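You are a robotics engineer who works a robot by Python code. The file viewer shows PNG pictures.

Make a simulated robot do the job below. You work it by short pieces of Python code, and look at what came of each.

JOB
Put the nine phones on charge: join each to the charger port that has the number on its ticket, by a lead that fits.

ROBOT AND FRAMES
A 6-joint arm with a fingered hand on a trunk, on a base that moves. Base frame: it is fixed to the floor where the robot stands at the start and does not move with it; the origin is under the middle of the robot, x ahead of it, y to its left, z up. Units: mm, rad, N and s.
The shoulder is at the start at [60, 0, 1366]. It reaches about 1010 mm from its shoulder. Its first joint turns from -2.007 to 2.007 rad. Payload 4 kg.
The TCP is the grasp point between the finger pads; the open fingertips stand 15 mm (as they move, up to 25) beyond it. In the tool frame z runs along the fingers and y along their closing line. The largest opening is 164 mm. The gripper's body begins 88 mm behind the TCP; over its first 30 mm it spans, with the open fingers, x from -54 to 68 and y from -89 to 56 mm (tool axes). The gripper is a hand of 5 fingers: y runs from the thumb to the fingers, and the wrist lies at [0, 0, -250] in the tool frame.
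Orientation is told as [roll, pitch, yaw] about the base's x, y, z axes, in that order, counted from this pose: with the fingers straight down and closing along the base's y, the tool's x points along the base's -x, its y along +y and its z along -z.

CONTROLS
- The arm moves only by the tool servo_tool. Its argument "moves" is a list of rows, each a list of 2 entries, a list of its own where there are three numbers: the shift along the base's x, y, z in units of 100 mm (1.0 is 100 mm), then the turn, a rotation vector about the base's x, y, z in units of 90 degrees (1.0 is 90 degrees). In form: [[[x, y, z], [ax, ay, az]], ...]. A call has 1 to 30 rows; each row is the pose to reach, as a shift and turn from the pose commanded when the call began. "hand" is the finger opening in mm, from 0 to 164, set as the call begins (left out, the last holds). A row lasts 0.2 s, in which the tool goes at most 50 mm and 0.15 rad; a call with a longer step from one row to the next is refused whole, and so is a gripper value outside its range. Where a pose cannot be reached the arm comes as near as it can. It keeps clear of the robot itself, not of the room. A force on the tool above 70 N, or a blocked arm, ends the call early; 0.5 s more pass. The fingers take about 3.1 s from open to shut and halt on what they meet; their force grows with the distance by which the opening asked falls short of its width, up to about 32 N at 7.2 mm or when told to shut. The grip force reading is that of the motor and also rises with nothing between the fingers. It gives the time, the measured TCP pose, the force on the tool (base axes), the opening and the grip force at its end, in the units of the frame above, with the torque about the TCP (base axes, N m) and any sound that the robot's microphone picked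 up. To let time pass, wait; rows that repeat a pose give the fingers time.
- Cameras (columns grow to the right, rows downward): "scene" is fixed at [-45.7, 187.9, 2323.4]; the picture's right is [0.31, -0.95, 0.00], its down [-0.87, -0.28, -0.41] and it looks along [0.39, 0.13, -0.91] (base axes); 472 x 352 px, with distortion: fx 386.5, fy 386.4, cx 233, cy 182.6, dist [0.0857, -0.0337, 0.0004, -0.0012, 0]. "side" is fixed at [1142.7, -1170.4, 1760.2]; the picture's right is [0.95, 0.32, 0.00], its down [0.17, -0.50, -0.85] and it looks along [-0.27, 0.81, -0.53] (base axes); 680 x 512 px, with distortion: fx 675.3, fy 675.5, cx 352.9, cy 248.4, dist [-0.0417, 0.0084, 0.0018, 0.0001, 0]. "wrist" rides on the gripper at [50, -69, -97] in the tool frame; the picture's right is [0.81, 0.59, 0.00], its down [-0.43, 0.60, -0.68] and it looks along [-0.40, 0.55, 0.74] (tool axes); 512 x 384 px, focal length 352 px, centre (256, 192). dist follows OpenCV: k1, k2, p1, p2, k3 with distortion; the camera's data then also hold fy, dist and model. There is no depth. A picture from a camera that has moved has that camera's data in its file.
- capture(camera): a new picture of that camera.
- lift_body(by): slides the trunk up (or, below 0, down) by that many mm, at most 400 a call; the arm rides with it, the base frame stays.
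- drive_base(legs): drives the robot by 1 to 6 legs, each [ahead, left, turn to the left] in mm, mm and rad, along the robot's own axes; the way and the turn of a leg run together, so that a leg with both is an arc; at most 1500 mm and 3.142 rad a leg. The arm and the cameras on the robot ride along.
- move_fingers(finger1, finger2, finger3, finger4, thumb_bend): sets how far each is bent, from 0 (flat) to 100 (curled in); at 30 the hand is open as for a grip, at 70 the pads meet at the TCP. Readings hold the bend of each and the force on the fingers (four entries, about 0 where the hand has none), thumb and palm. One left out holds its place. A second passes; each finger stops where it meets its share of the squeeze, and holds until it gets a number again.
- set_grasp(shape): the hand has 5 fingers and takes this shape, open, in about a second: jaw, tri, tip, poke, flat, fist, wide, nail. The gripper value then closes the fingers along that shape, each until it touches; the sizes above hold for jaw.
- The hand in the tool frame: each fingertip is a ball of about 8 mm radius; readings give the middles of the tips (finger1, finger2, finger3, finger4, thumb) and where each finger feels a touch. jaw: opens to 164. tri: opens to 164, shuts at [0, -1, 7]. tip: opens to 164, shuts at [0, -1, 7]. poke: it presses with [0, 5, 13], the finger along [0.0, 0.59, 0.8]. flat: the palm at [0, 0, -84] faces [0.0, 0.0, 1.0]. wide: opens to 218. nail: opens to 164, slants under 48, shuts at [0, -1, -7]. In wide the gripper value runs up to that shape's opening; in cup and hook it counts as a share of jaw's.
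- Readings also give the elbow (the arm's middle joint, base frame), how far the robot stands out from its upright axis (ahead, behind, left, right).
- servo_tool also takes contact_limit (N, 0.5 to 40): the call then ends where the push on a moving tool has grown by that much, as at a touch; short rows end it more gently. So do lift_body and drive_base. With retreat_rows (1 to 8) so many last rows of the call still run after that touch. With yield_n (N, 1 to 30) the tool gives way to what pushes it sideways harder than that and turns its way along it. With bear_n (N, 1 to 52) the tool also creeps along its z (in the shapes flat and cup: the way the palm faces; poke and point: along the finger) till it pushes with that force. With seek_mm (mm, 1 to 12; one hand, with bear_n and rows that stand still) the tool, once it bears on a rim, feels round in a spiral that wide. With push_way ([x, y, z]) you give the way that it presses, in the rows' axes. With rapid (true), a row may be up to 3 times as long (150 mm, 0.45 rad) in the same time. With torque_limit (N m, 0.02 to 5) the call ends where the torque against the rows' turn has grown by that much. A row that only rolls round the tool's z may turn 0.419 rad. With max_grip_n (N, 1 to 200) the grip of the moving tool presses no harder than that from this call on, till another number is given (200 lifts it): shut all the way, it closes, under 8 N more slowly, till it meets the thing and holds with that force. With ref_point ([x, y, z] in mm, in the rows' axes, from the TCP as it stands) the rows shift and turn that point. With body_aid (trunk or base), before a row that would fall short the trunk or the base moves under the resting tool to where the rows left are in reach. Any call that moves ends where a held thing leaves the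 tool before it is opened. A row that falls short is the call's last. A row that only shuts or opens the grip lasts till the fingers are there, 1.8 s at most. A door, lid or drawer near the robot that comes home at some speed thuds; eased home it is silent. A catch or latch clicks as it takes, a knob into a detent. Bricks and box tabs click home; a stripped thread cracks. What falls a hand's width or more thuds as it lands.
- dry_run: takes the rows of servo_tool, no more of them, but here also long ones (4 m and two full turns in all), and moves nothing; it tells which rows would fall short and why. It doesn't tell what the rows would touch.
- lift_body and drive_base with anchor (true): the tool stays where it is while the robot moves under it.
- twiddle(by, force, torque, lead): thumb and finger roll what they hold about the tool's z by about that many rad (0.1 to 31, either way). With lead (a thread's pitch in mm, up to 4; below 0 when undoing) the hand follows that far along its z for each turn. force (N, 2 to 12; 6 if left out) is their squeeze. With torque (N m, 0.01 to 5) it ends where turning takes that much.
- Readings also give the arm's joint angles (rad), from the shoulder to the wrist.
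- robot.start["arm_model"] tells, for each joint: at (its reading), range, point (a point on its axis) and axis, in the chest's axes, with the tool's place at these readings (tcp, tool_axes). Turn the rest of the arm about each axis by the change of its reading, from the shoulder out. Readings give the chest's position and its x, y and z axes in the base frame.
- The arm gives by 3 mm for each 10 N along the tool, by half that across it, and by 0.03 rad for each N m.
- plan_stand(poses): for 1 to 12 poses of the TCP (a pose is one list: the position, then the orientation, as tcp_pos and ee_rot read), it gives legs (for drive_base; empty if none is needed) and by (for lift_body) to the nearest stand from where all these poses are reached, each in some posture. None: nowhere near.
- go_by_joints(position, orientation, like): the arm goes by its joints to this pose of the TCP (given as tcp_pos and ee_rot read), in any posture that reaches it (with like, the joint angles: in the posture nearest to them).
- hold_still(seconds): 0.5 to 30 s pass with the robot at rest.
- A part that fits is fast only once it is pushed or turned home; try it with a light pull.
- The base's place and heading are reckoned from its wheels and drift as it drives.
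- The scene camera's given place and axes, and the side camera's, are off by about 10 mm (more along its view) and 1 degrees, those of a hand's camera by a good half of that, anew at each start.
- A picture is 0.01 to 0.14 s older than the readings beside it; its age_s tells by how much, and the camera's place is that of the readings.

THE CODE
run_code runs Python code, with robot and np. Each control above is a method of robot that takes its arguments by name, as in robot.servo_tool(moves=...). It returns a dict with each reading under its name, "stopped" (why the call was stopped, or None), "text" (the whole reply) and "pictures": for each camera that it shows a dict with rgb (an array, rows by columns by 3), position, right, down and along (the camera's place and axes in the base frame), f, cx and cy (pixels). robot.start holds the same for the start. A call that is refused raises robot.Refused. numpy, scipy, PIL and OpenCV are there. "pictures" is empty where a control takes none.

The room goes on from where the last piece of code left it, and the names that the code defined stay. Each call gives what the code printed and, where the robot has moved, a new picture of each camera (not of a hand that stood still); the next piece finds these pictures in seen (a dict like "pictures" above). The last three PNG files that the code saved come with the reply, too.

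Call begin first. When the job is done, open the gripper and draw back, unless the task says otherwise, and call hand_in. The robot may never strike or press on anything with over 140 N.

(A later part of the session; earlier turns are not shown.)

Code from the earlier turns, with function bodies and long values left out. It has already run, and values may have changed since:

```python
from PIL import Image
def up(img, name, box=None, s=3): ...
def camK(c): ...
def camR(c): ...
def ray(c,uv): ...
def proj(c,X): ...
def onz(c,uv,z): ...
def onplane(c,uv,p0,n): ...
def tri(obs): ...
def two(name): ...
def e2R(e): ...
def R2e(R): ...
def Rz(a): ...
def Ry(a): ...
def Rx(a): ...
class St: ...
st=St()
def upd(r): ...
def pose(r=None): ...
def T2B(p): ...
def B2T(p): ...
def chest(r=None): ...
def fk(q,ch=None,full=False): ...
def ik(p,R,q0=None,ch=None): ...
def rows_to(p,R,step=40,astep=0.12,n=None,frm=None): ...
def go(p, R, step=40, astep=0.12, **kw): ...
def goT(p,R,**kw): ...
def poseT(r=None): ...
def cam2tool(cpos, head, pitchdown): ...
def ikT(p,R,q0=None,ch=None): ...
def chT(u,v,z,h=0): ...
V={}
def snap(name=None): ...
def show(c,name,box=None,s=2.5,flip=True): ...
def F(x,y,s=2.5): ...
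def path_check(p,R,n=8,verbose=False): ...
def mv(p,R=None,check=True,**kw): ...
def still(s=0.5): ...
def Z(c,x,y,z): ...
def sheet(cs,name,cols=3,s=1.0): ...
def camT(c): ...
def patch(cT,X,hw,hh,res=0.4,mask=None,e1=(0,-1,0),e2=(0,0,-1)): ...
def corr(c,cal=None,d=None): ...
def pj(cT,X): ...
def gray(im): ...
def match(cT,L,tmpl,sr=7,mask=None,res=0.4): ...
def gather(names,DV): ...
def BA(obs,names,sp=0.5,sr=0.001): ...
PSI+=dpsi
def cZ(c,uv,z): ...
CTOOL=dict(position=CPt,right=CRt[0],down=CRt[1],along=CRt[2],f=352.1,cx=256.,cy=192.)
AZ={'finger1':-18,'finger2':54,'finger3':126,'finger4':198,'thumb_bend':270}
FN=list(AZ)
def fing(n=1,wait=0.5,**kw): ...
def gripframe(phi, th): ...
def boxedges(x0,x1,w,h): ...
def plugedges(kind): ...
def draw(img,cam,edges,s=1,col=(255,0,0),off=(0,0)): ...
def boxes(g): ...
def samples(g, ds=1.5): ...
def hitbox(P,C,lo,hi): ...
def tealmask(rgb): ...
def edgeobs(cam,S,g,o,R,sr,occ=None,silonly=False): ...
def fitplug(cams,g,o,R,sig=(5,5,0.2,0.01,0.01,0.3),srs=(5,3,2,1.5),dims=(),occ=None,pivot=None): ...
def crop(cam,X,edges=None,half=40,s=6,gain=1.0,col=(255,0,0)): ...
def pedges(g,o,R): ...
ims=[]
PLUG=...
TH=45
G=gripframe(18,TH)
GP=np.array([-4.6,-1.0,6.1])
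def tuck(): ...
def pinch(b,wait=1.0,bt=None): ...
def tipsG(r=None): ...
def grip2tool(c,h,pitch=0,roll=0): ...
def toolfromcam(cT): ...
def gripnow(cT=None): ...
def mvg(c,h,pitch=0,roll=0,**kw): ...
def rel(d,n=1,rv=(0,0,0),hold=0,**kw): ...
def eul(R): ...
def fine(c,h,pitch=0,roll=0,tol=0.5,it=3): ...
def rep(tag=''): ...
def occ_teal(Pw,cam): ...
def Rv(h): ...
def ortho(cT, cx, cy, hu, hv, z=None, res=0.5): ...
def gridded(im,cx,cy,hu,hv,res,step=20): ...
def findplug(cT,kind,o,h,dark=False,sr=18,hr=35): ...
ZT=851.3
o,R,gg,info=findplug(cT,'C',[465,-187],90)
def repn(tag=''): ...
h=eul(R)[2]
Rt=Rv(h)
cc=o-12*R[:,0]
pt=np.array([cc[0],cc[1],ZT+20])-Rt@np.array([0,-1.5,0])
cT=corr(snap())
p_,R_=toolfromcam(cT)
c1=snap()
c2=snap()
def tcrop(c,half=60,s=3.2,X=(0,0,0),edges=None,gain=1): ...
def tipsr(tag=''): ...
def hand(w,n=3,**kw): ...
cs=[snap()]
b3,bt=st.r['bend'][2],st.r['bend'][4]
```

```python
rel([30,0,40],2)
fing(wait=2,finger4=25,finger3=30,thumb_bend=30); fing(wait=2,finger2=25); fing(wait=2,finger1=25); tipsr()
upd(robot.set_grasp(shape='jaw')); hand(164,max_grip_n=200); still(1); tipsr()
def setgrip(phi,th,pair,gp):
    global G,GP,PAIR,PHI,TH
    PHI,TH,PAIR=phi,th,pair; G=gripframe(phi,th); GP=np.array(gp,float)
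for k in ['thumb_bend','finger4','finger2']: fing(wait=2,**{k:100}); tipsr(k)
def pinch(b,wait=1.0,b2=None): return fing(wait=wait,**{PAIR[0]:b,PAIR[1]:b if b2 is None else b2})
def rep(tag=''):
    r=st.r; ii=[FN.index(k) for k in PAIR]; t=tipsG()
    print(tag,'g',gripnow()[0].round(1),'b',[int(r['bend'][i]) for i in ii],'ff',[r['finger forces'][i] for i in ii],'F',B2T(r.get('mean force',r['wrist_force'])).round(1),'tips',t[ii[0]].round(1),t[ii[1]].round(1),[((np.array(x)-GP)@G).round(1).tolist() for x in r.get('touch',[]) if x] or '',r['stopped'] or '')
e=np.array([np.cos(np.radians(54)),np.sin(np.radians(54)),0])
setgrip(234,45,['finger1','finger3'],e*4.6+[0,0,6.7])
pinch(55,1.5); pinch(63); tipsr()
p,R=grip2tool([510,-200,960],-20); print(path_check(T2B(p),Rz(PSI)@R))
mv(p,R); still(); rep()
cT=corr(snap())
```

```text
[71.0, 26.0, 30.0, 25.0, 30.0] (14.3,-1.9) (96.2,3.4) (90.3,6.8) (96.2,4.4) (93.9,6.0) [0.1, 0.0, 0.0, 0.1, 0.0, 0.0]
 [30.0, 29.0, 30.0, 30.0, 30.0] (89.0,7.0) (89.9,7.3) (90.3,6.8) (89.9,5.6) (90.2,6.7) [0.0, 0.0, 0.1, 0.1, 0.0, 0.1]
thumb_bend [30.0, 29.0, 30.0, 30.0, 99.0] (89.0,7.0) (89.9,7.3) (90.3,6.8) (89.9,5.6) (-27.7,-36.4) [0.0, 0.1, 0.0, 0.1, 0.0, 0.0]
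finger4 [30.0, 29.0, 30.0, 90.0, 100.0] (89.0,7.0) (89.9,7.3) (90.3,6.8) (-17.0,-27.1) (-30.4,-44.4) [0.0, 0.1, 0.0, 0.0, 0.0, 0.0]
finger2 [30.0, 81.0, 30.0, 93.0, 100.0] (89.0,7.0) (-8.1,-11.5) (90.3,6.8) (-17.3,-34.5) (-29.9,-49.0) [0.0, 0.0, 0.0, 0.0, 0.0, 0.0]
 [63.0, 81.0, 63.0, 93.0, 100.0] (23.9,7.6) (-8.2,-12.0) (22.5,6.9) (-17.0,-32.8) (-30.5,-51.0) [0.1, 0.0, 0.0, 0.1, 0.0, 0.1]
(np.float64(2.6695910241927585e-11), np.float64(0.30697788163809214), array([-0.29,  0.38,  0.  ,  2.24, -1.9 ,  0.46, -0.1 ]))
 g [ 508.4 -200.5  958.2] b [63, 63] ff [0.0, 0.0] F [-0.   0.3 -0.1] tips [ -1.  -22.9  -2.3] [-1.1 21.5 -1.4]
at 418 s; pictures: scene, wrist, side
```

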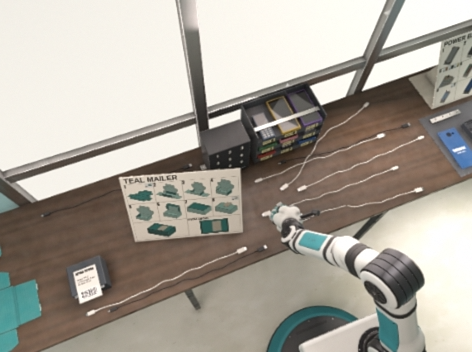

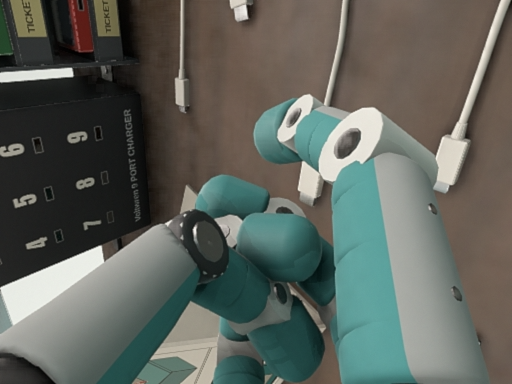

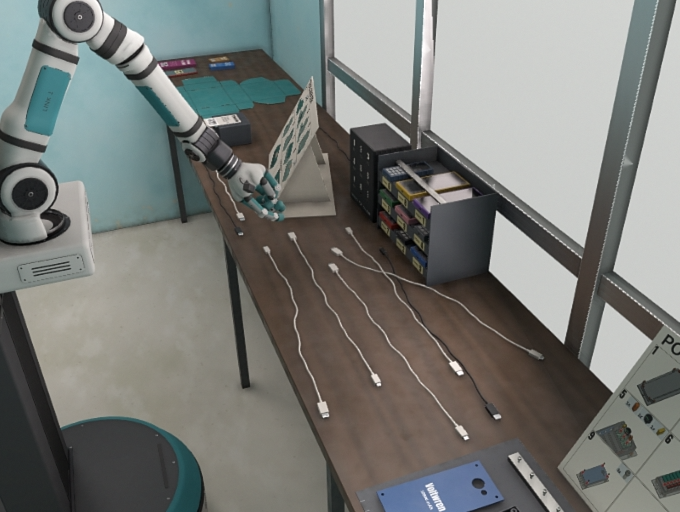

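```python
mvg([510,-250,875],-20); still()
rel([0,0,-11],2); still(); rep('start')
for i in range(12):
    r=rel([0,0,-0.7],hold=4)
    if B2T(r['mean force'])[2]>0.4 or max(r['finger forces'])>0.4: rep()
    if B2T(r['mean force'])[2]>4: break
still(2); rep('wait')
for b in [64,65,66,67,68]:
    pinch(b,1.0); rep(b)
rel([0,0,10],2); still(); rep('up')
```

```text
start g [ 509.6 -248.4  863.8] b [63, 63] ff [0.0, 0.0] F [ 0.1 -0.3  0.2] tips [ -1.  -22.9  -2.3] [-1.1 21.5 -1.4]  
 g [ 509.9 -250.4  862.5] b [63, 63] ff [0.2, 0.3] F [0.2 0.1 0.7] tips [ -1.3 -20.6  -0.9] [-1.1 21.5 -1.4]  
 g [ 509.9 -250.4  862.5] b [63, 63] ff [0.1, 1.0] F [-0.1  0.1  0.4] tips [ -1.3 -20.6  -0.9] [-1.1 21.5 -1.4] [[1.5, 18.1, -10.8]] 
 g [ 510.2 -249.9  862.7] b [63, 63] ff [1.0, 2.7] F [-0.4  0.1  2.3] tips [ -1.4 -21.1  -2.4] [-1.1 21.5 -1.4] [[2.1, -18.0, -10.2], [1.9, 19.6, -11.3]] 
 g [ 510.4 -248.8  858.8] b [64, 64] ff [1.5, 1.2] F [-0.5  0.2  4.5] tips [ -0.7 -21.3  -0.5] [ 0.2 21.3  0. ] [[2.7, -18.1, -9.6], [4.7, 17.9, -9.5]] 
wait g [ 509.3 -250.   860.7] b [64, 62] ff [4.3, 2.1] F [-0.2 -0.3  4.3] tips [ -1.3 -19.2  -1. ] [ 0.5 23.1 -0.7] [[2.1, -17.3, -11.5], [4.1, 20.8, -10.2]] 
64 g [ 510.7 -249.6  859.2] b [65, 68] ff [1.2, 2.1] F [ 0.  -0.1  3.3] tips [ -2.  -18.5  -0.3] [-3.2 12.5 -0.4] [[2.6, -15.0, -9.6], [0.8, 8.7, -9.7]] 
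65 g [ 511.2 -250.5  859.9] b [70, 63] ff [2.2, 1.3] F [-0.1 -0.6  3.4] tips [-6.7 -8.2 -1.5] [-4.4 22.1 -0.5] [[-3.4, -5.2, -8.9], [-0.2, 18.8, -9.7]] 
66 g [ 510.8 -250.1  859.9] b [66, 66] ff [1.7, 2.2] F [-0.1  0.2  2.5] tips [ -6.8 -17.3  -0.7] [-0.1 14.7 -0.1] [[-3.9, -13.5, -10.3], [3.5, 12.1, -9.4]] 
67 g [ 510.  -249.2  859.1] b [67, 66] ff [0.5, 0.1] F [0.2 0.3 1.6] tips [  0.2 -12.9   1.1] [ 2.  16.3  1.5] [[4.0, -11.0, -9.0]] 
68 g [ 510.2 -249.1  859.2] b [68, 68] ff [0.5, 0.0] F [-0.   0.2  0.6] tips [  0.7 -11.8   0.5] [ 0.7 12.   1. ] [[4.3, -8.8, -9.0]] 
up g [ 509.7 -250.5  868.5] b [68, 68] ff [0.0, 0.0] F [ 0.  -0.1  0.1] tips [  1.2 -11.5   0.5] [ 0.3 12.   0.7]
at 443 s; pictures: scene, wrist, side
```

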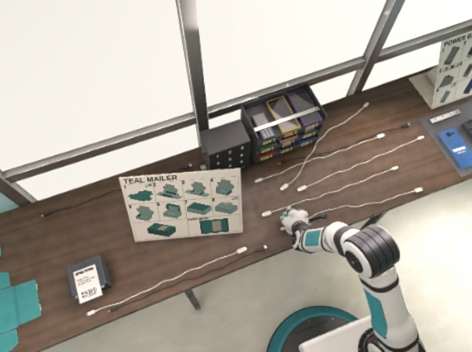

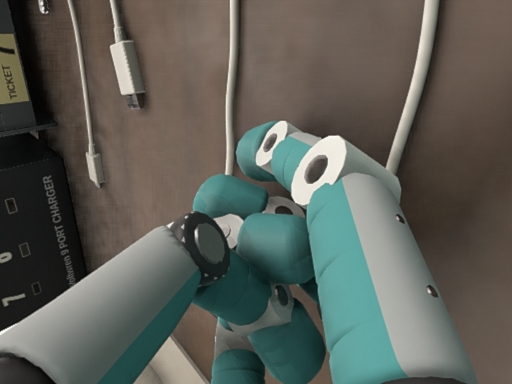

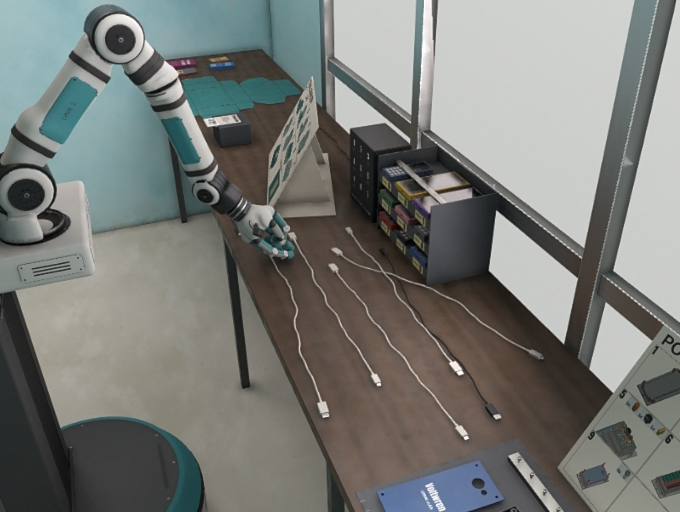

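```python
rel([0,0,90],3); pinch(50,1.5)
mvg([540,-500,980],-60); mvg([600,-680,960],-90); still(); ca=corr(snap('r1'))
mvg([700,-740,980],-90); still(); cb=corr(snap('r2')); print(st.r['joint angles'])
ims=[gridded(ortho(c,640,-800,250,150,res=0.6)[0],640,-800,250,150,0.6,50) for c in (ca,cb)]
Image.fromarray(np.hstack(ims)).save('a.png')
```

```text
Traceback (most recent call last):
  File "code34", line 4, in <module>
    mvg([700,-740,980],-90); still(); cb=corr(snap('r2')); print(st.r['joint angles'])
    ~~~^^^^^^^^^^^^^^^^^^^^
  File "code22", line 16, in mvg
    def mvg(c,h,pitch=0,roll=0,**kw): return mv(*grip2tool(c,h,pitch,roll),**kw)
                                             ~~^^^^^^^^^^^^^^^^^^^^^^^^^^^^^^^^^
  File "code12", line 14, in mv
    if w>1.5 or mj>0.8: raise RuntimeError(f'unreachable {w:.1f} {mj:.2f} {q}')
                        ^^^^^^^^^^^^^^^^^^^^^^^^^^^^^^^^^^^^^^^^^^^^^^^^^^^^^^^
RuntimeError: unreachable 34.0 0.39 [ 0.39  1.46  0.    0.21 -0.77  1.15 -1.16]
at 452 s; pictures: scene, wrist, side
```

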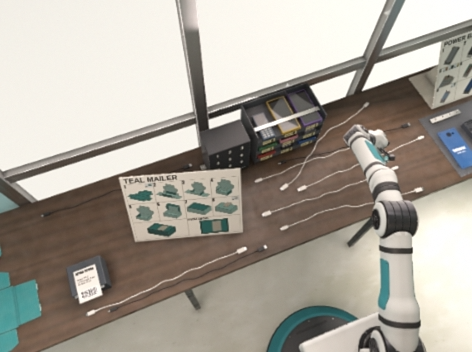

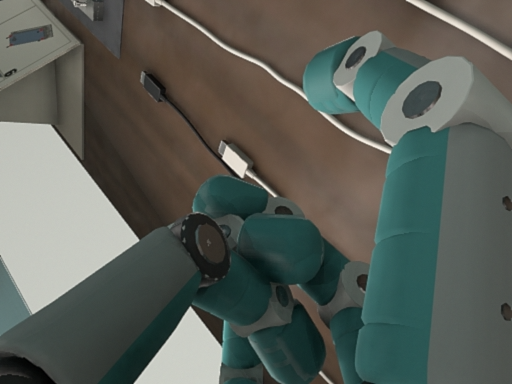

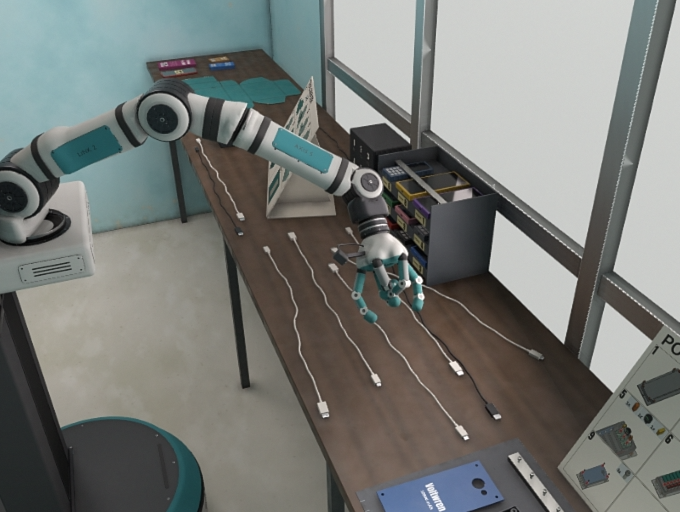

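```python
mvg([525,-690,900],-90); still(); cT=corr(snap())
o,R,gg,info=findplug(cT,'C',[525,-740],-90,sr=25); print(o,eul(R),info['n'],info['rms'])
im0=crop(cT,o,pedges(gg,o,R),50,3.84)
h=eul(R)[2]; pinch(63,1.5)
cg=o-15*R[:,0]; cg[2]=ZT+18
mvg(cg,h); still(); cT=corr(snap())
o,R,gg,info=fitplug([cT],PLUG['C'],o,R,occ=occ_teal); pg,Rg=gripnow(cT); print('plug in grip',Rg.T@(o-pg),eul(Rg.T@R),info['n'])
im1=crop(cT,o,pedges(gg,o,R),50,3.84)
Image.fromarray(np.hstack([im0,im1])).save('a.png')
```

```text
[ 532.5  -748.96  854.42] [ -0.57   0.15 -90.24] 75 0.46
plug in grip [ 15.58   0.07 -13.7 ] [-0.39  0.5  -0.5 ] 47
at 457 s; pictures: scene, wrist, side, a.png
```

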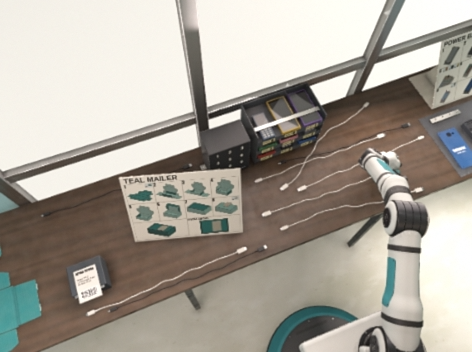

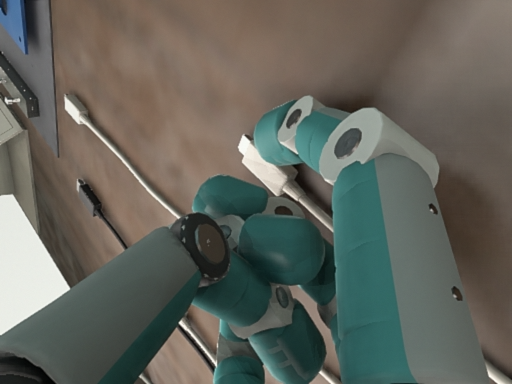

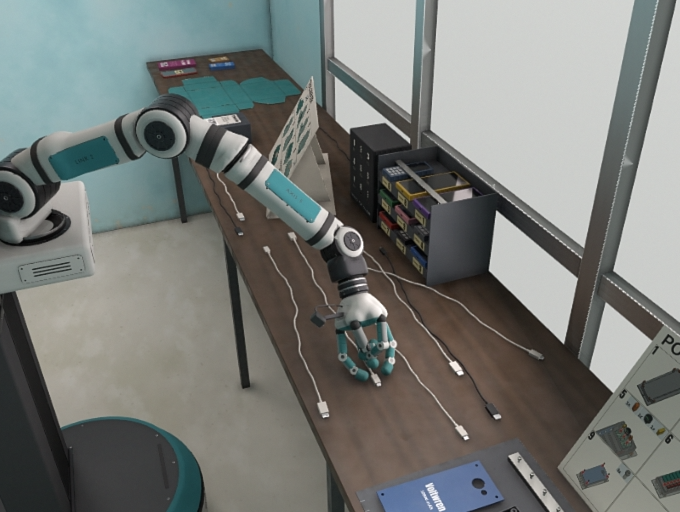

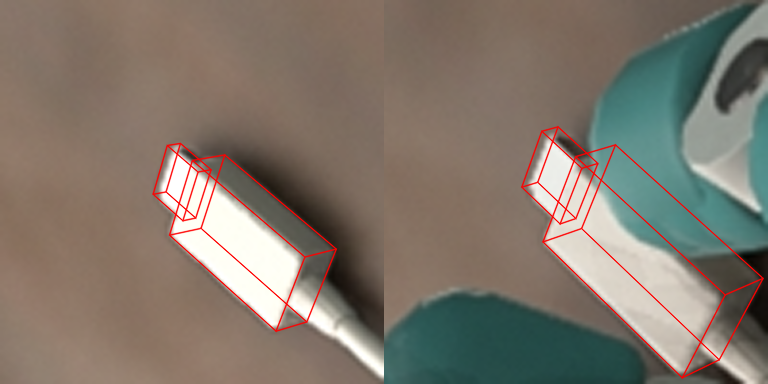

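```python
pinch(65,1.0); rep('65')
rel([0,0,-5],1,hold=3); rep()
for i in range(10):
    r=rel([0,0,-0.7],hold=3); rep()
    if B2T(r['mean force'])[2]>2.5: break
cs=[snap()]
for b in [66,67,68,69]:
    pinch(b,0.6); rep(b); 
    if b>=68: cs.append(snap())
rel([0,0,12],4,hold=2); rep('lift'); cs.append(snap())
Image.fromarray(np.hstack([tcrop(c,X=GP) for c in cs])).save('a.png')
```

```text
65 g [ 533.2 -733.3  867.7] b [65, 65] ff [0.0, 0.1] F [-0.1 -0.2  0.2] tips [ -1.1 -18.7  -0.5] [-0.2 18.  -0.5]  
 g [ 533. -733.  863.] b [65, 65] ff [0.0, 0.0] F [ 0.2 -0.2 -0.3] tips [ -1.2 -17.9   0.2] [-0.2 18.  -0.5]  
 g [ 533.2 -732.4  863.2] b [65, 65] ff [0.0, 0.1] F [-0.3  0.  -0. ] tips [ -1.2 -17.9   0.2] [-0.2 18.  -0.5]  
 g [ 533.3 -732.6  863. ] b [65, 65] ff [0.0, 0.0] F [ 0.2  0.  -0.1] tips [ -1.2 -17.9   0.2] [-0.2 18.  -0.5]  
 g [ 533.4 -733.5  861.7] b [65, 65] ff [0.1, 0.0] F [-0.3 -0.1 -0.1] tips [ -1.2 -17.9   0.2] [-0.2 18.  -0.5]  
 g [ 533.4 -733.5  861.7] b [65, 65] ff [0.0, 0.1] F [-0.   0.6 -0.3] tips [ -1.2 -17.9   0.2] [-0.2 18.  -0.5]  
 g [ 532.9 -733.9  860.9] b [65, 65] ff [0.1, 0.0] F [ 0.2 -0.4 -0.1] tips [ -1.2 -17.9   0.2] [-0.2 18.  -0.5]  
 g [ 532.9 -733.9  860.9] b [65, 65] ff [0.0, 0.0] F [ 0.1 -0.  -0.1] tips [ -1.2 -17.9   0.2] [-0.2 18.  -0.5]  
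 g [ 533.  -733.8  860.4] b [65, 65] ff [0.6, 1.6] F [0.  0.3 1.4] tips [  0.3 -16.8  -1. ] [-0.2 18.  -0.5] [[4.3, -14.4, -9.8], [3.1, 14.0, -10.7]] 
 g [ 532.6 -733.3  859.3] b [65, 65] ff [0.4, 2.3] F [-0.   0.6  2.9] tips [ -0.2 -16.8  -0.5] [-1.6 17.7  0.3] [[4.8, -14.1, -9.5], [1.9, 14.9, -10.5]] 
66 g [ 532.  -734.   860.1] b [68, 66] ff [2.2, 1.3] F [ 0.1 -0.3  2.6] tips [ -3.8 -12.4  -0.9] [-1.3 15.4 -0.8] [[0.4, -8.1, -9.7], [0.9, 10.2, -7.9]] 
67 g [ 531.2 -734.7  862.2] b [70, 65] ff [7.6, 1.6] F [-0.8 -0.6  3.7] tips [-6.1 -7.8 -2.1] [ 1.5 15.1  0.1] [[-3.5, -3.7, -9.5], [-0.8, 10.6, -3.7]] 
68 g [ 531.6 -734.4  860.6] b [72, 64] ff [5.5, 1.2] F [-0.9 -0.4  2.7] tips [-11.4  -3.8  -0.5] [ 1.4 17.8  1.1] [[-12.1, -1.3, -4.2], [-1.0, 13.1, -1.8]] 
69 g [ 531.8 -735.4  863.1] b [70, 70] ff [10.8, 0.0] F [-2.7 -2.4  9.1] tips [-1.6 -7.1  0.6] [-3.   5.4 -2.7] [[-4.0, -6.8, -5.4]] 
lift g [ 532.6 -734.1  871.1] b [69, 70] ff [0.0, 0.0] F [-0.3 -0.   0.1] tips [  0.7 -10.5   0.6] [-3.8  4.3 -3.5]
at 480 s; pictures: scene, wrist, side, a.png
```

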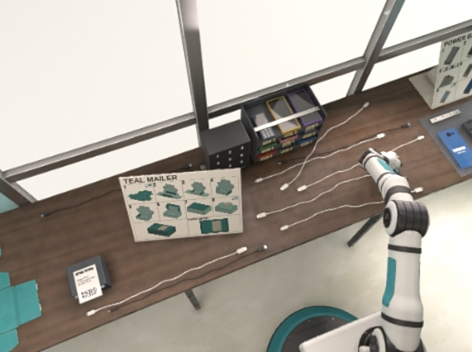

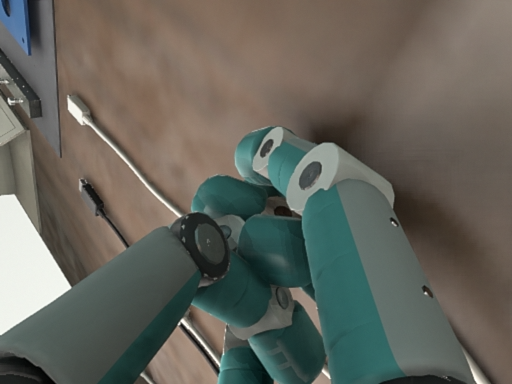

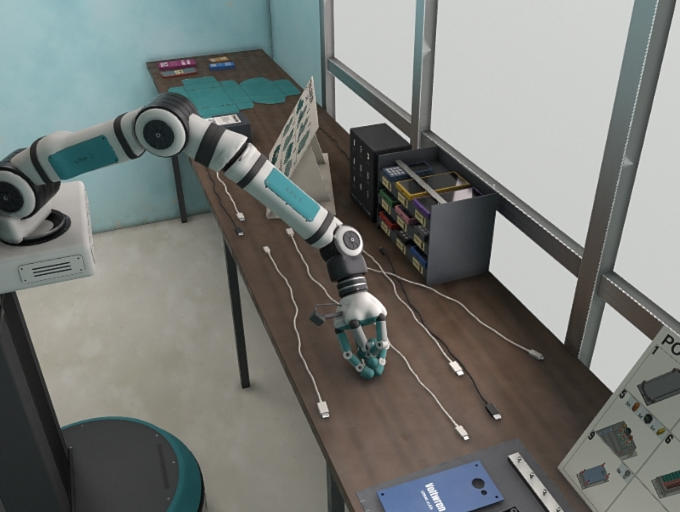

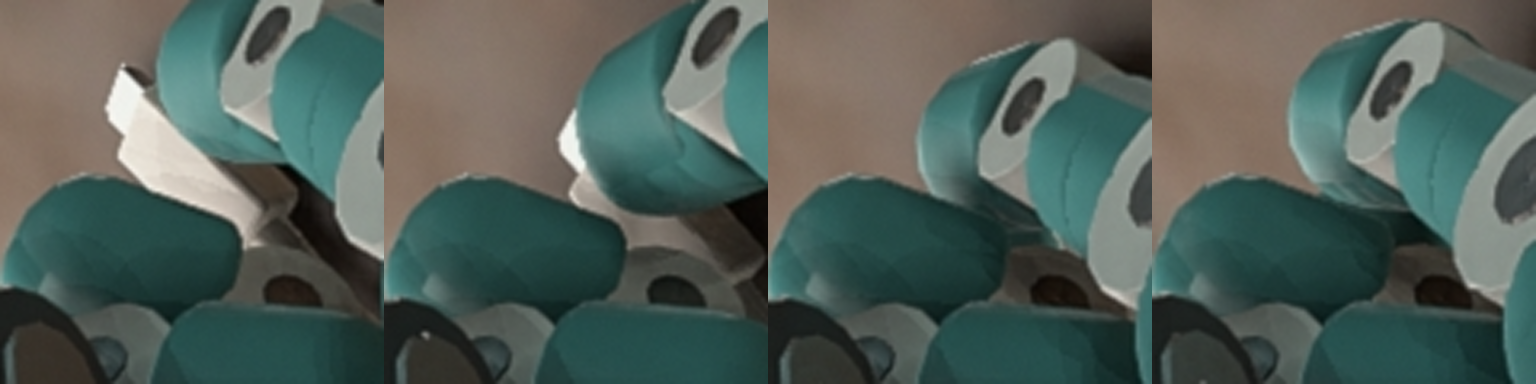

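```python
def untuck(order):
    fing(wait=1,**{k:30 for k in PAIR})
    for k in order[::-1]: fing(wait=0.5,**{k:30})
    upd(robot.set_grasp(shape='jaw'))
pinch(55,0.5); rel([0,0,110],3)
untuck(['thumb_bend','finger4','finger2']); tipsr()
upd(robot.set_grasp(shape='nail'))
mv([500,-400,1000],Rv(190)); print(st.r['joint angles'])
mv([440,-230,950],Rv(130)); still(); print(st.r['joint angles']); cT=corr(snap('e1'))
Image.fromarray(gridded(ortho(cT,450,-230,120,150,z=ZT,res=0.4)[0],450,-230,120,150,0.4,20)).save('a.png')
```

```text
[30.0, 30.0, 30.0, 30.0, 30.0] (89.6,7.4) (90.0,6.0) (89.1,6.2) (91.0,5.7) (90.8,6.8) [0.0, 0.0, 0.0, 0.1, 0.0, 0.0]
short 4.5 0.002
[0.258, 0.524, 0.0, 1.651, 0.003, 0.967, -2.016]
[-0.054, 0.412, 0.0, 1.984, -0.002, 0.742, -0.651]
at 498 s; pictures: scene, wrist, side, a.png
```

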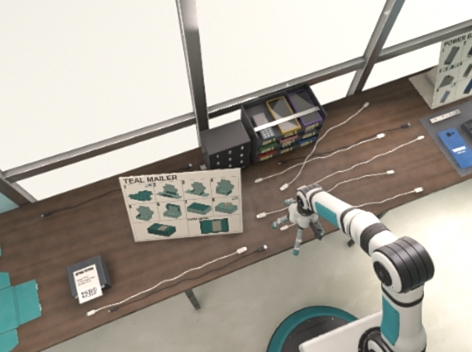

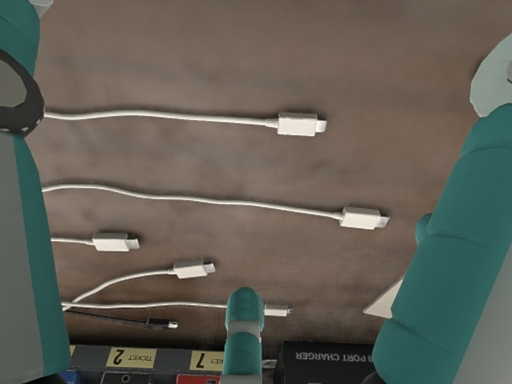

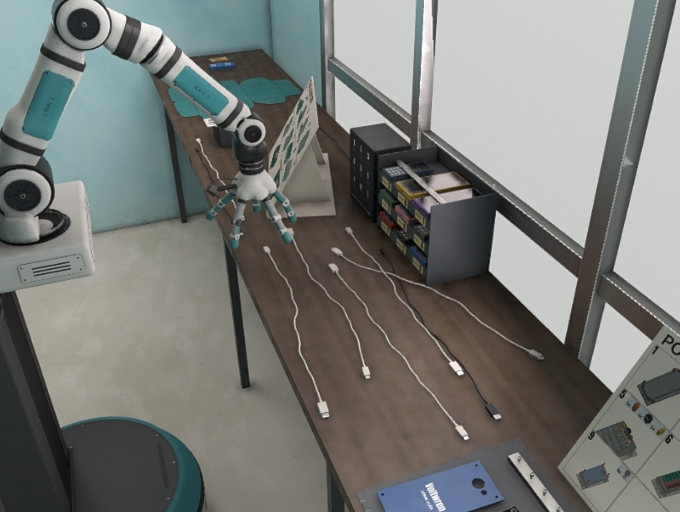

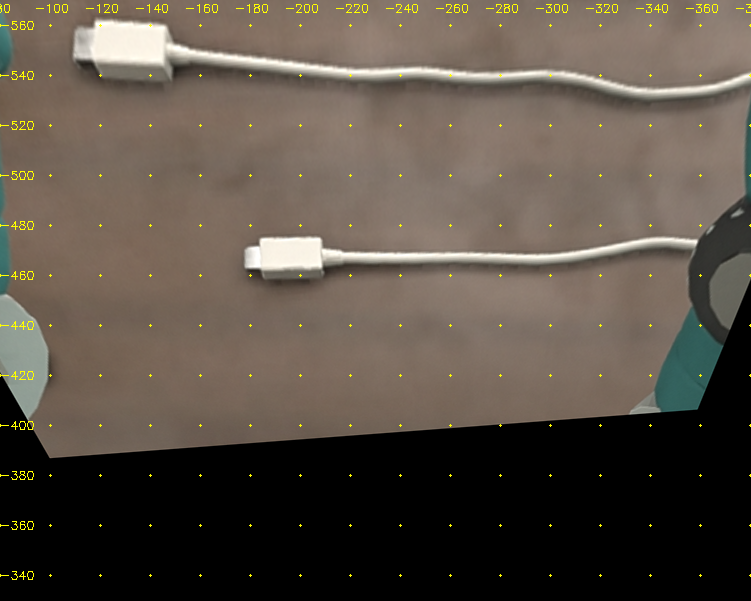

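```python
c0=corr(robot.start['pictures']['wrist']); print([onz(c0,uv,ZT) for uv in [(35,78),(408,161)]])
def nail_pick(kind,o,R,dark=False,flip=False,grip=8,verbose=True):
    g=PLUG[kind]; h=eul(R)[2]; Rt=Rv(h+(180 if flip else 0)); cc=o-g['L']/2*R[:,0]; pt=np.array([cc[0],cc[1],ZT+22])-Rt@np.array([0,-1.2,0])
    mv(pt+[0,0,25],Rt,hand=round(g['w']+11),max_grip_n=200); still(1.5); mv(pt,Rt,check=False); still(0.7)
    cT=corr(snap()); p_,R_=toolfromcam(cT)
    o2,R2,gg,info=fitplug([cT],g,o,R,occ=occ_teal,srs=(4,3,2,1.5))
    if info['n']>25 and np.linalg.norm(o2-o)<5: pt[:2]+=((o2-g['L']/2*R2[:,0])-cc)[:2]
    rel([pt[0]-p_[0],pt[1]-p_[1],ZT+4-p_[2]],3,hold=1)
    rel([0,0,0],1,hold=7,bear_n=3)
    rel([0,0,0],1,hold=7,bear_n=3,hand=0,max_grip_n=5)
    rel([0,0,24],3,hold=1); rel([0,0,0],1,hold=3,max_grip_n=grip)
    if verbose: repn('picked')
    return st.r['grip_width']>g['w']-4 and st.r['finger forces'][4]>1.5
o,R,gg,info=findplug(cT,'C',[467,-184],90); print(o,eul(R),info['n'],info['rms'])
print(nail_pick('C',o,R))
c=snap(); ct=CTOOL|{'rgb':c['rgb']}
oo,RR,gg,info=fitplug([ct],PLUG['C'],np.array([12,-1,-5.]),np.diag([1.,-1,-1]),sig=(3,2,2,.2,.2,.2),occ=occ_teal); print(oo,eul(np.diag([1.,-1,-1])@RR),info['n'],info['rms'])
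im0=crop(ct,oo,pedges(gg,oo,RR),50,4)
mv([400,-240,ZT+25],Rv(135),step=15,astep=0.08); mv([355,-270,ZT+25],Rv(178),step=15,astep=0.08); still(); repn(); cT=corr(snap())
Image.fromarray(im0).save('a.png')
Image.fromarray(gridded(ortho(cT,400,-290,90,120,z=ZT,res=0.4)[0],400,-290,90,120,0.4,20)).save('b.png')
```

```text
[array([ 382.98, -739.23,  851.3 ]), array([ 380.48, -150.41,  851.3 ])]
[ 464.66 -185.36  854.52] [-0.17 -0.28 91.33] 76 0.42
picked p [ 464.81 -197.99  876.  ] w 11.0 gf 7.5 ff [0.1, 3.5, 4.5, 0.1, 7.6, 0.0] F [-0.06 -0.02 -0.23] tips [7.0, 11.4, -8.1] [-7.4, 11.2, -7.4] [-0.3, -14.2, -7.9] [[7.1, 5.1, -1.6], [-7.7, 3.7, -1.2], [-1.7, -9.4, -3.3]] 
True
[14.33 -1.9  -5.32] [-0.64  0.18 -0.1 ] 22 0.31
 p [ 355.37 -270.27  876.6 ] w 10.7 gf 8.1 ff [0.1, 4.8, 4.5, 0.1, 7.4, 0.1] F [-0.11 -0.19 -0.19] tips [6.9, 10.8, -7.1] [-6.9, 10.8, -6.8] [-0.3, -14.2, -7.9] [[7.2, 5.0, -1.3], [-5.8, 6.5, -3.1], [-0.3, -8.2, -2.2]]
at 517 s; pictures: scene, wrist, side, a.png, b.png
```

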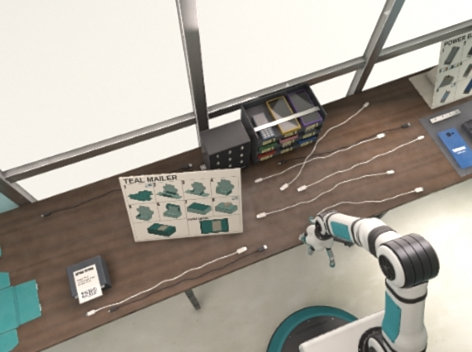

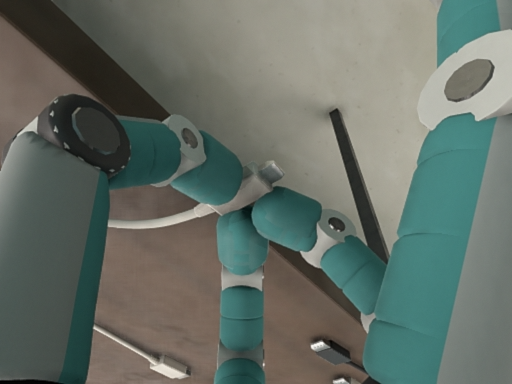

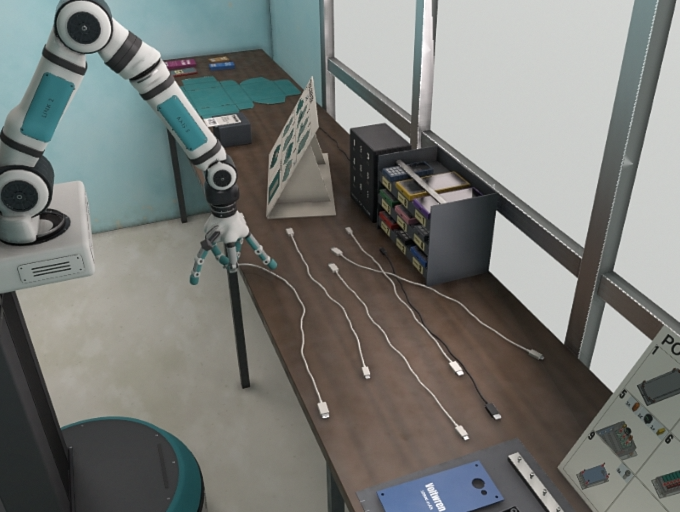

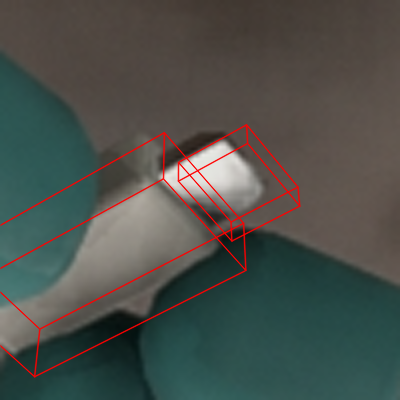

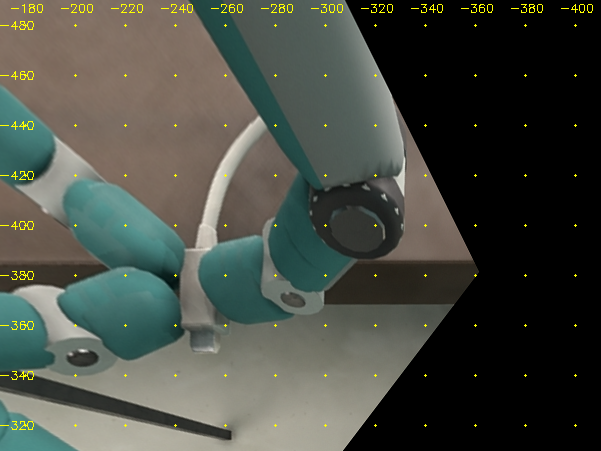

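```python
mv([364,-270,ZT+4],Rv(178),step=8); still(); repn()
hand(40,4); still(1.5); repn()
rel([0,0,45],3); hand(100); still(2); cA=corr(snap('h1'))
mv([380,-260,ZT+40],Rv(130)); still(); cB=corr(snap('h2'))
Image.fromarray(np.hstack([crop(c,[365,-270,ZT],None,100,3.5) for c in (cA,cB)])).save('a.png')
```

```text
p [ 362.89 -270.33  856.  ] w 10.7 gf 7.9 ff [0.0, 5.1, 4.6, 4.5, 7.7, 0.0] F [-1.3   0.93  4.5 ] tips [6.9, 10.8, -7.1] [-6.9, 10.8, -6.8] [-0.3, -14.2, -7.9] [[6.5, 4.6, -1.9], [-5.6, 5.9, -3.5], [-97.1, -31.2, 7.7], [1.1, -8.8, -2.2]] 
 p [ 363.19 -270.45  856.5 ] w 39.7 gf 0.1 ff [0.0, 0.0, 0.0, 0.0, 0.0, 0.0] F [-0.1  -0.19  0.03] tips [16.6, 21.4, -6.9] [-15.0, 22.8, -7.2] [0.8, -27.2, -5.8] []
at 531 s; pictures: scene, wrist, side, a.png
```

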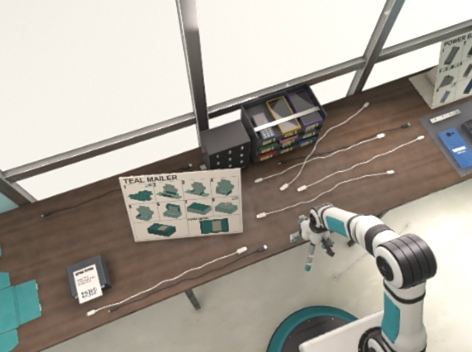

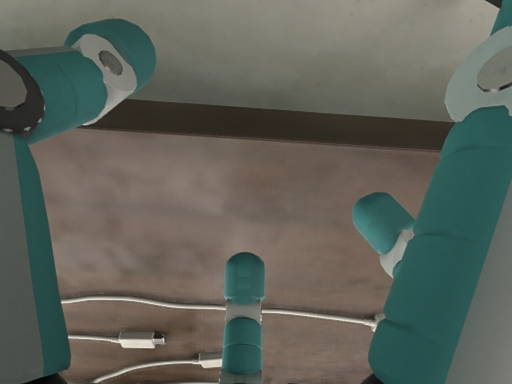

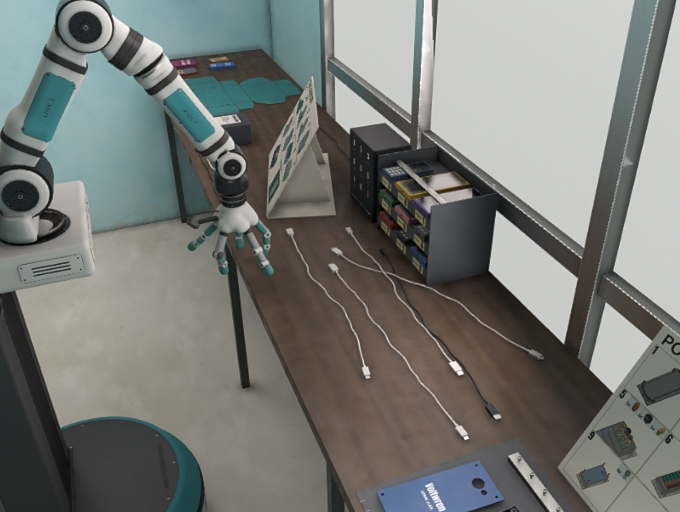

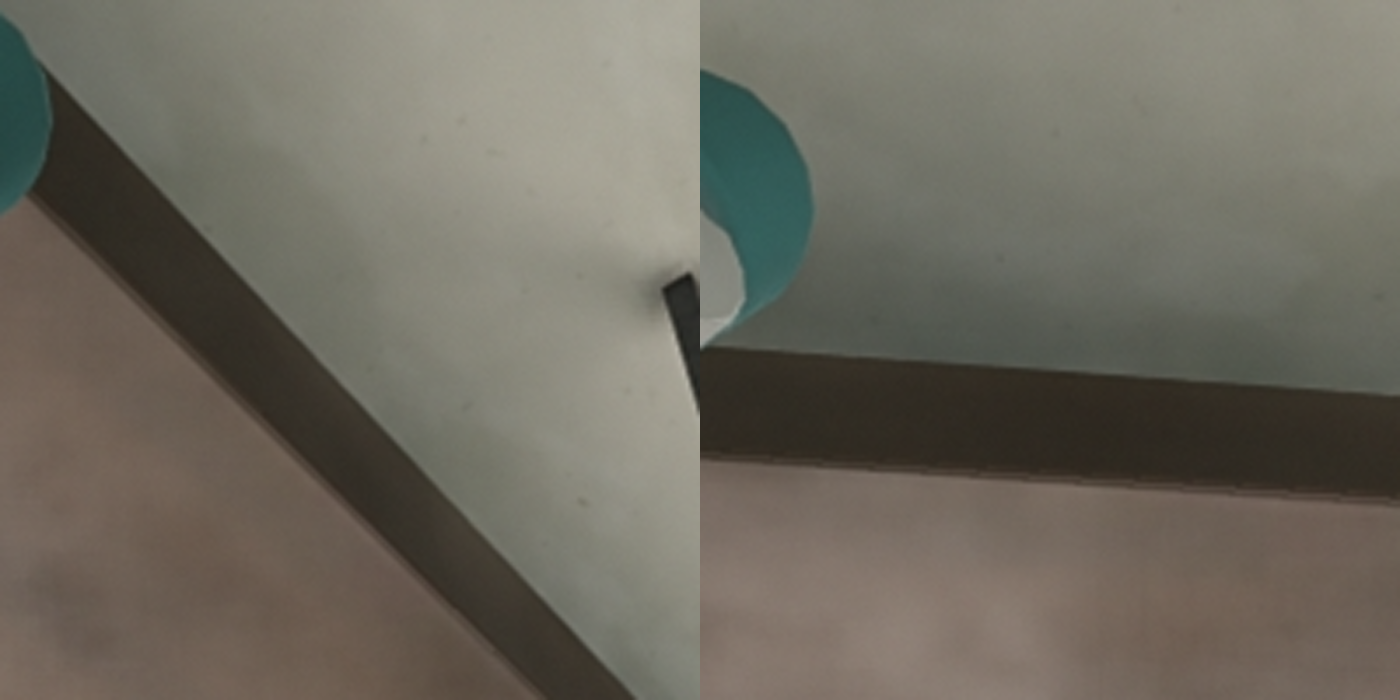

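```python
print(st.r['text'][-600:])
hand(164); still(1)
mv([330,-300,ZT+90],Rv(130))
p,R=cam2tool([200,-350,980],0,np.radians(68)); print(p,R[:,2],path_check(T2B(p),Rz(PSI)@R))
mv(p,R); still(); c1=snap('f1')
a=Image.fromarray(V['h1']['rgb']); b=Image.fromarray(c1['rgb'])
im=Image.new('RGB',(1536,576)); im.paste(a.resize((768,576),Image.BICUBIC),(0,0)); im.paste(b.resize((768,576),Image.BICUBIC),(768,0)); im.save('a.png')
```

```text
0]
grip_width: 99.1
finger_force: 0.0
shape: nail
bend: [0.0, 46.0, 46.0, 0.0, 46.0]
finger forces: [0.0, 0.1, 0.0, 0.0, 0.1, 0.0]
fingertips: [[113.5, -37.9, -10.6], [34.3, 46.7, 6.5], [-33.9, 47.6, 6.4], [-112.4, -37.2, -10.8], [-0.1, -58.0, 7.3]]
joint angles: [0.01, 0.428, 0.0, 2.171, 0.0, 0.541, -0.719]
elbow: [270.2, -103.7, 1467.0]
trunk travel left (down, up): [-692.0, 298.0]
robot x, y, heading: [78.8, -257.4, 0.689]
stands out: [572.0, 324.0, 308.0, 308.0]
chest position: [82.7, -256.7, 1163.5]
chest axes: [[0.7718, 0.6358, -0.0013], [-0.6358, 0.7718, -0.0008], [0.0005, 0.0015, 1.0]]
[ 245.47 -349.77  859.16] [-0.35  0.   -0.94] (np.float64(3.3718164580518276e-13), np.float64(0.0418120729974521), array([ 0.25,  0.5 ,  0.  ,  2.26, -0.13,  0.73, -0.77]))
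at 537 s; pictures: scene, wrist, side, a.png
```

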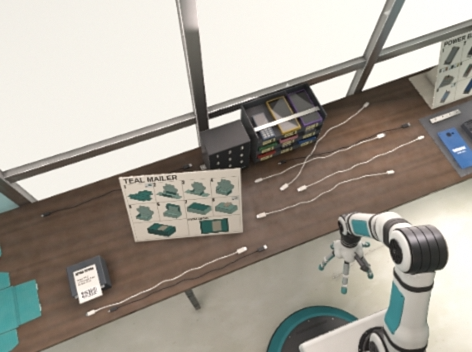

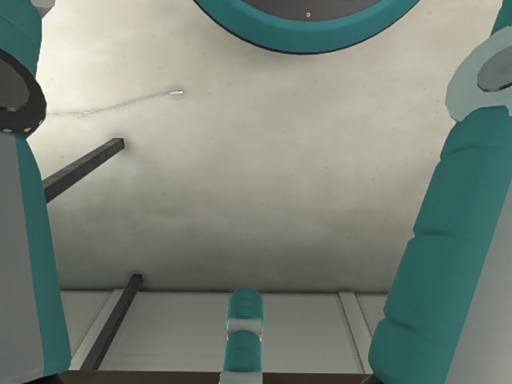

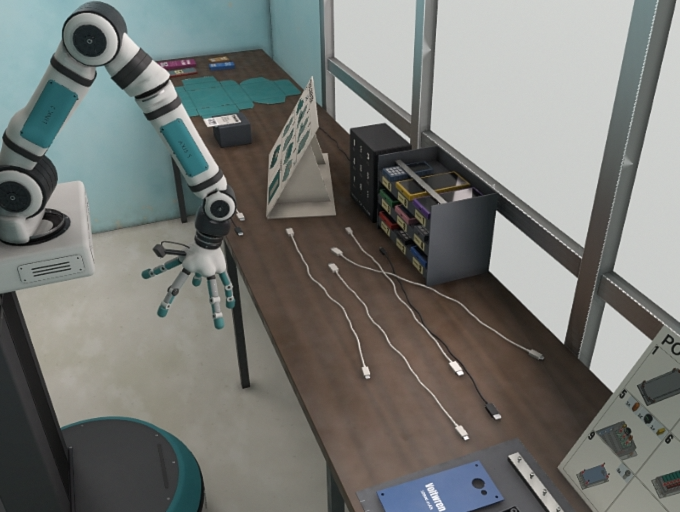

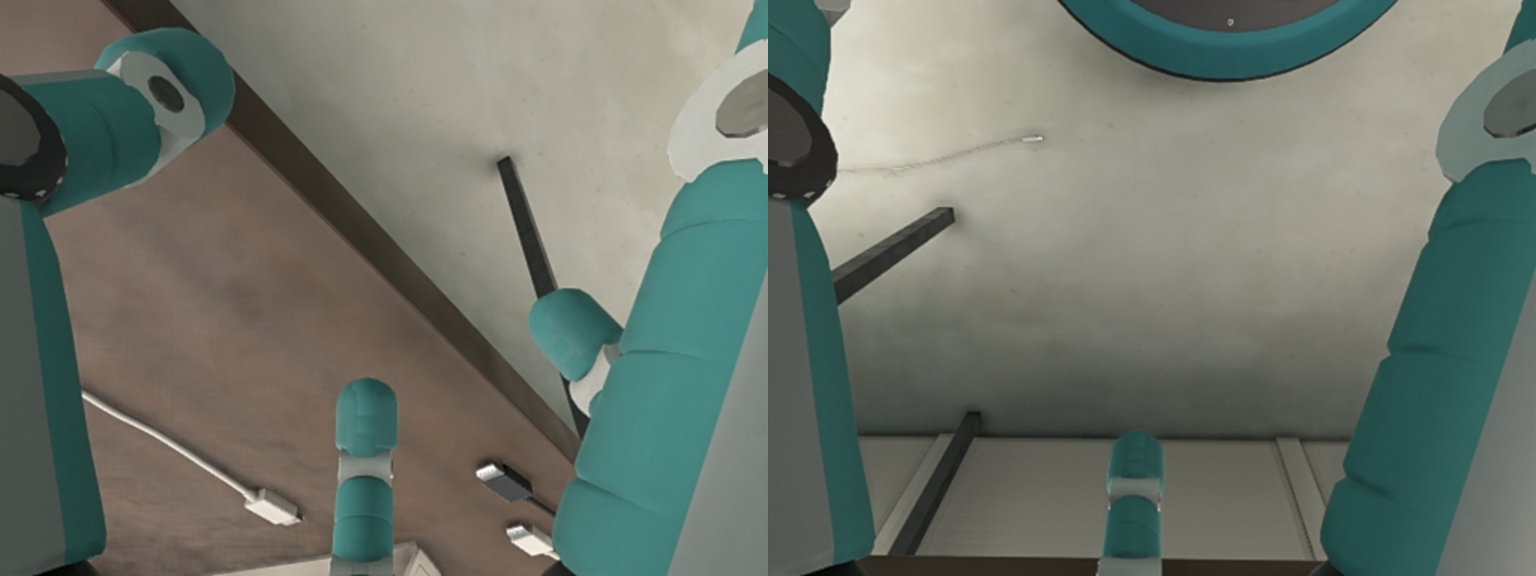

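```python
cT=corr(c1); print(onz(cT,(177,93),3),onz(cT,(50,114),3),'leg',onz(cT,(122,143),0), 'base',B2T([78.8,-257.4,0]))
mv([230,-560,860],Rv(100)); print(st.r['joint angles'],B2T(st.r['elbow']))
for i in range(2):
    r=upd(robot.lift_body(by=-310)); print(r['stopped'],poseT()[0],B2T(r['elbow']),r['trunk travel left (down, up)'])
still(); c1=snap('f2')
show(c1,'a.png',s=2,flip=False)
```

```text
[ 305.02 -565.59    3.  ] [ 364.94 -922.65    3.  ] leg [ 445.59 -734.39    0.  ] base [-105.65 -247.59    0.  ]
[0.836, 0.492, 0.0, 2.203, -0.003, 0.454, -1.019] [  90.89 -400.46 1453.2 ]
None [ 227.65 -558.77  549.1 ] [  88.31 -401.81 1149.6 ] [-382.0, 608.0]
None [ 227.96 -558.25  239.9 ] [  87.54 -401.03  840.7 ] [-72.0, 918.0]
at 548 s; pictures: scene, wrist, side, a.png
```

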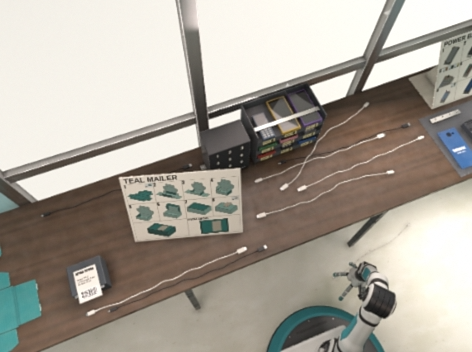

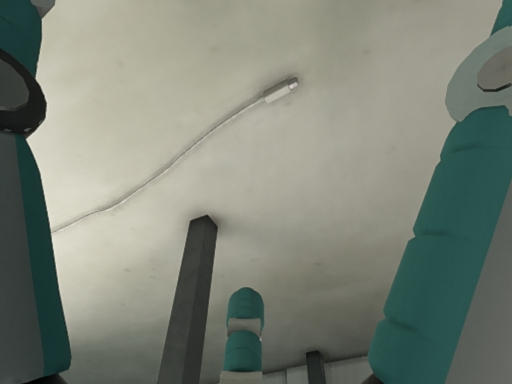

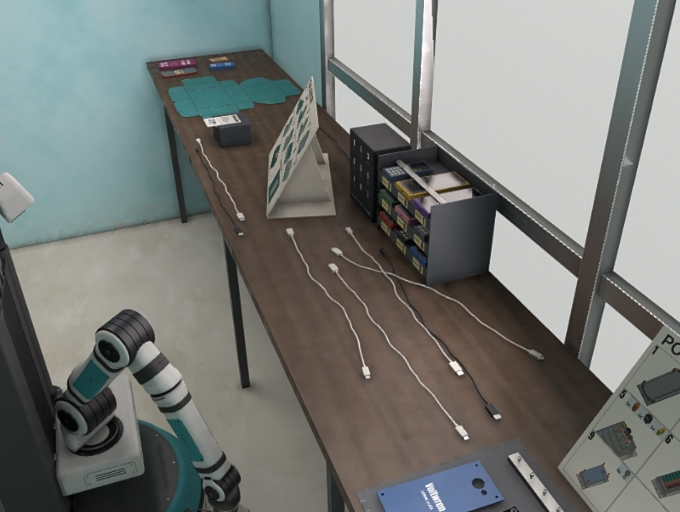

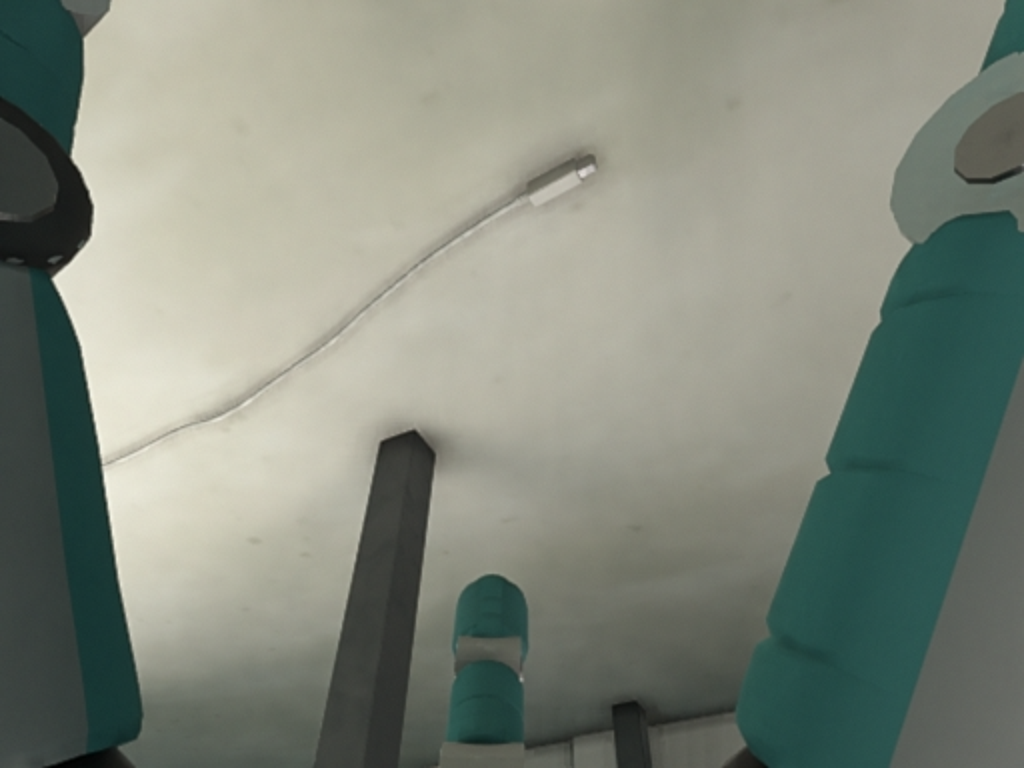

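```python
cT=corr(c1); a=onz(cT,(289,84),5); b=onz(cT,(265,97),5); print(a,b)
h=np.degrees(np.arctan2(*(a-b)[1::-1])); print(h)
mv([(a[0]+b[0])/2,(a[1]+b[1])/2,60],Rv(h)); still(); cA=corr(snap()); print(st.r['joint angles'],B2T(st.r['elbow']))
mv([(a[0]+b[0])/2,(a[1]+b[1])/2,45],Rv(h-50)); still(); cB=corr(snap())
Image.fromarray(np.hstack([crop(c,(a+b)/2,None,60,5) for c in (cA,cB)])).save('a.png')
```

```text
[ 304.72 -555.76    5.  ] [ 307.23 -583.37    5.  ]
95.1878852453995
[0.726, 1.049, 0.0, 1.826, 0.002, 0.265, -0.829] [ 197.39 -467.6   687.8 ]
at 553 s; pictures: scene, wrist, side, a.png
```

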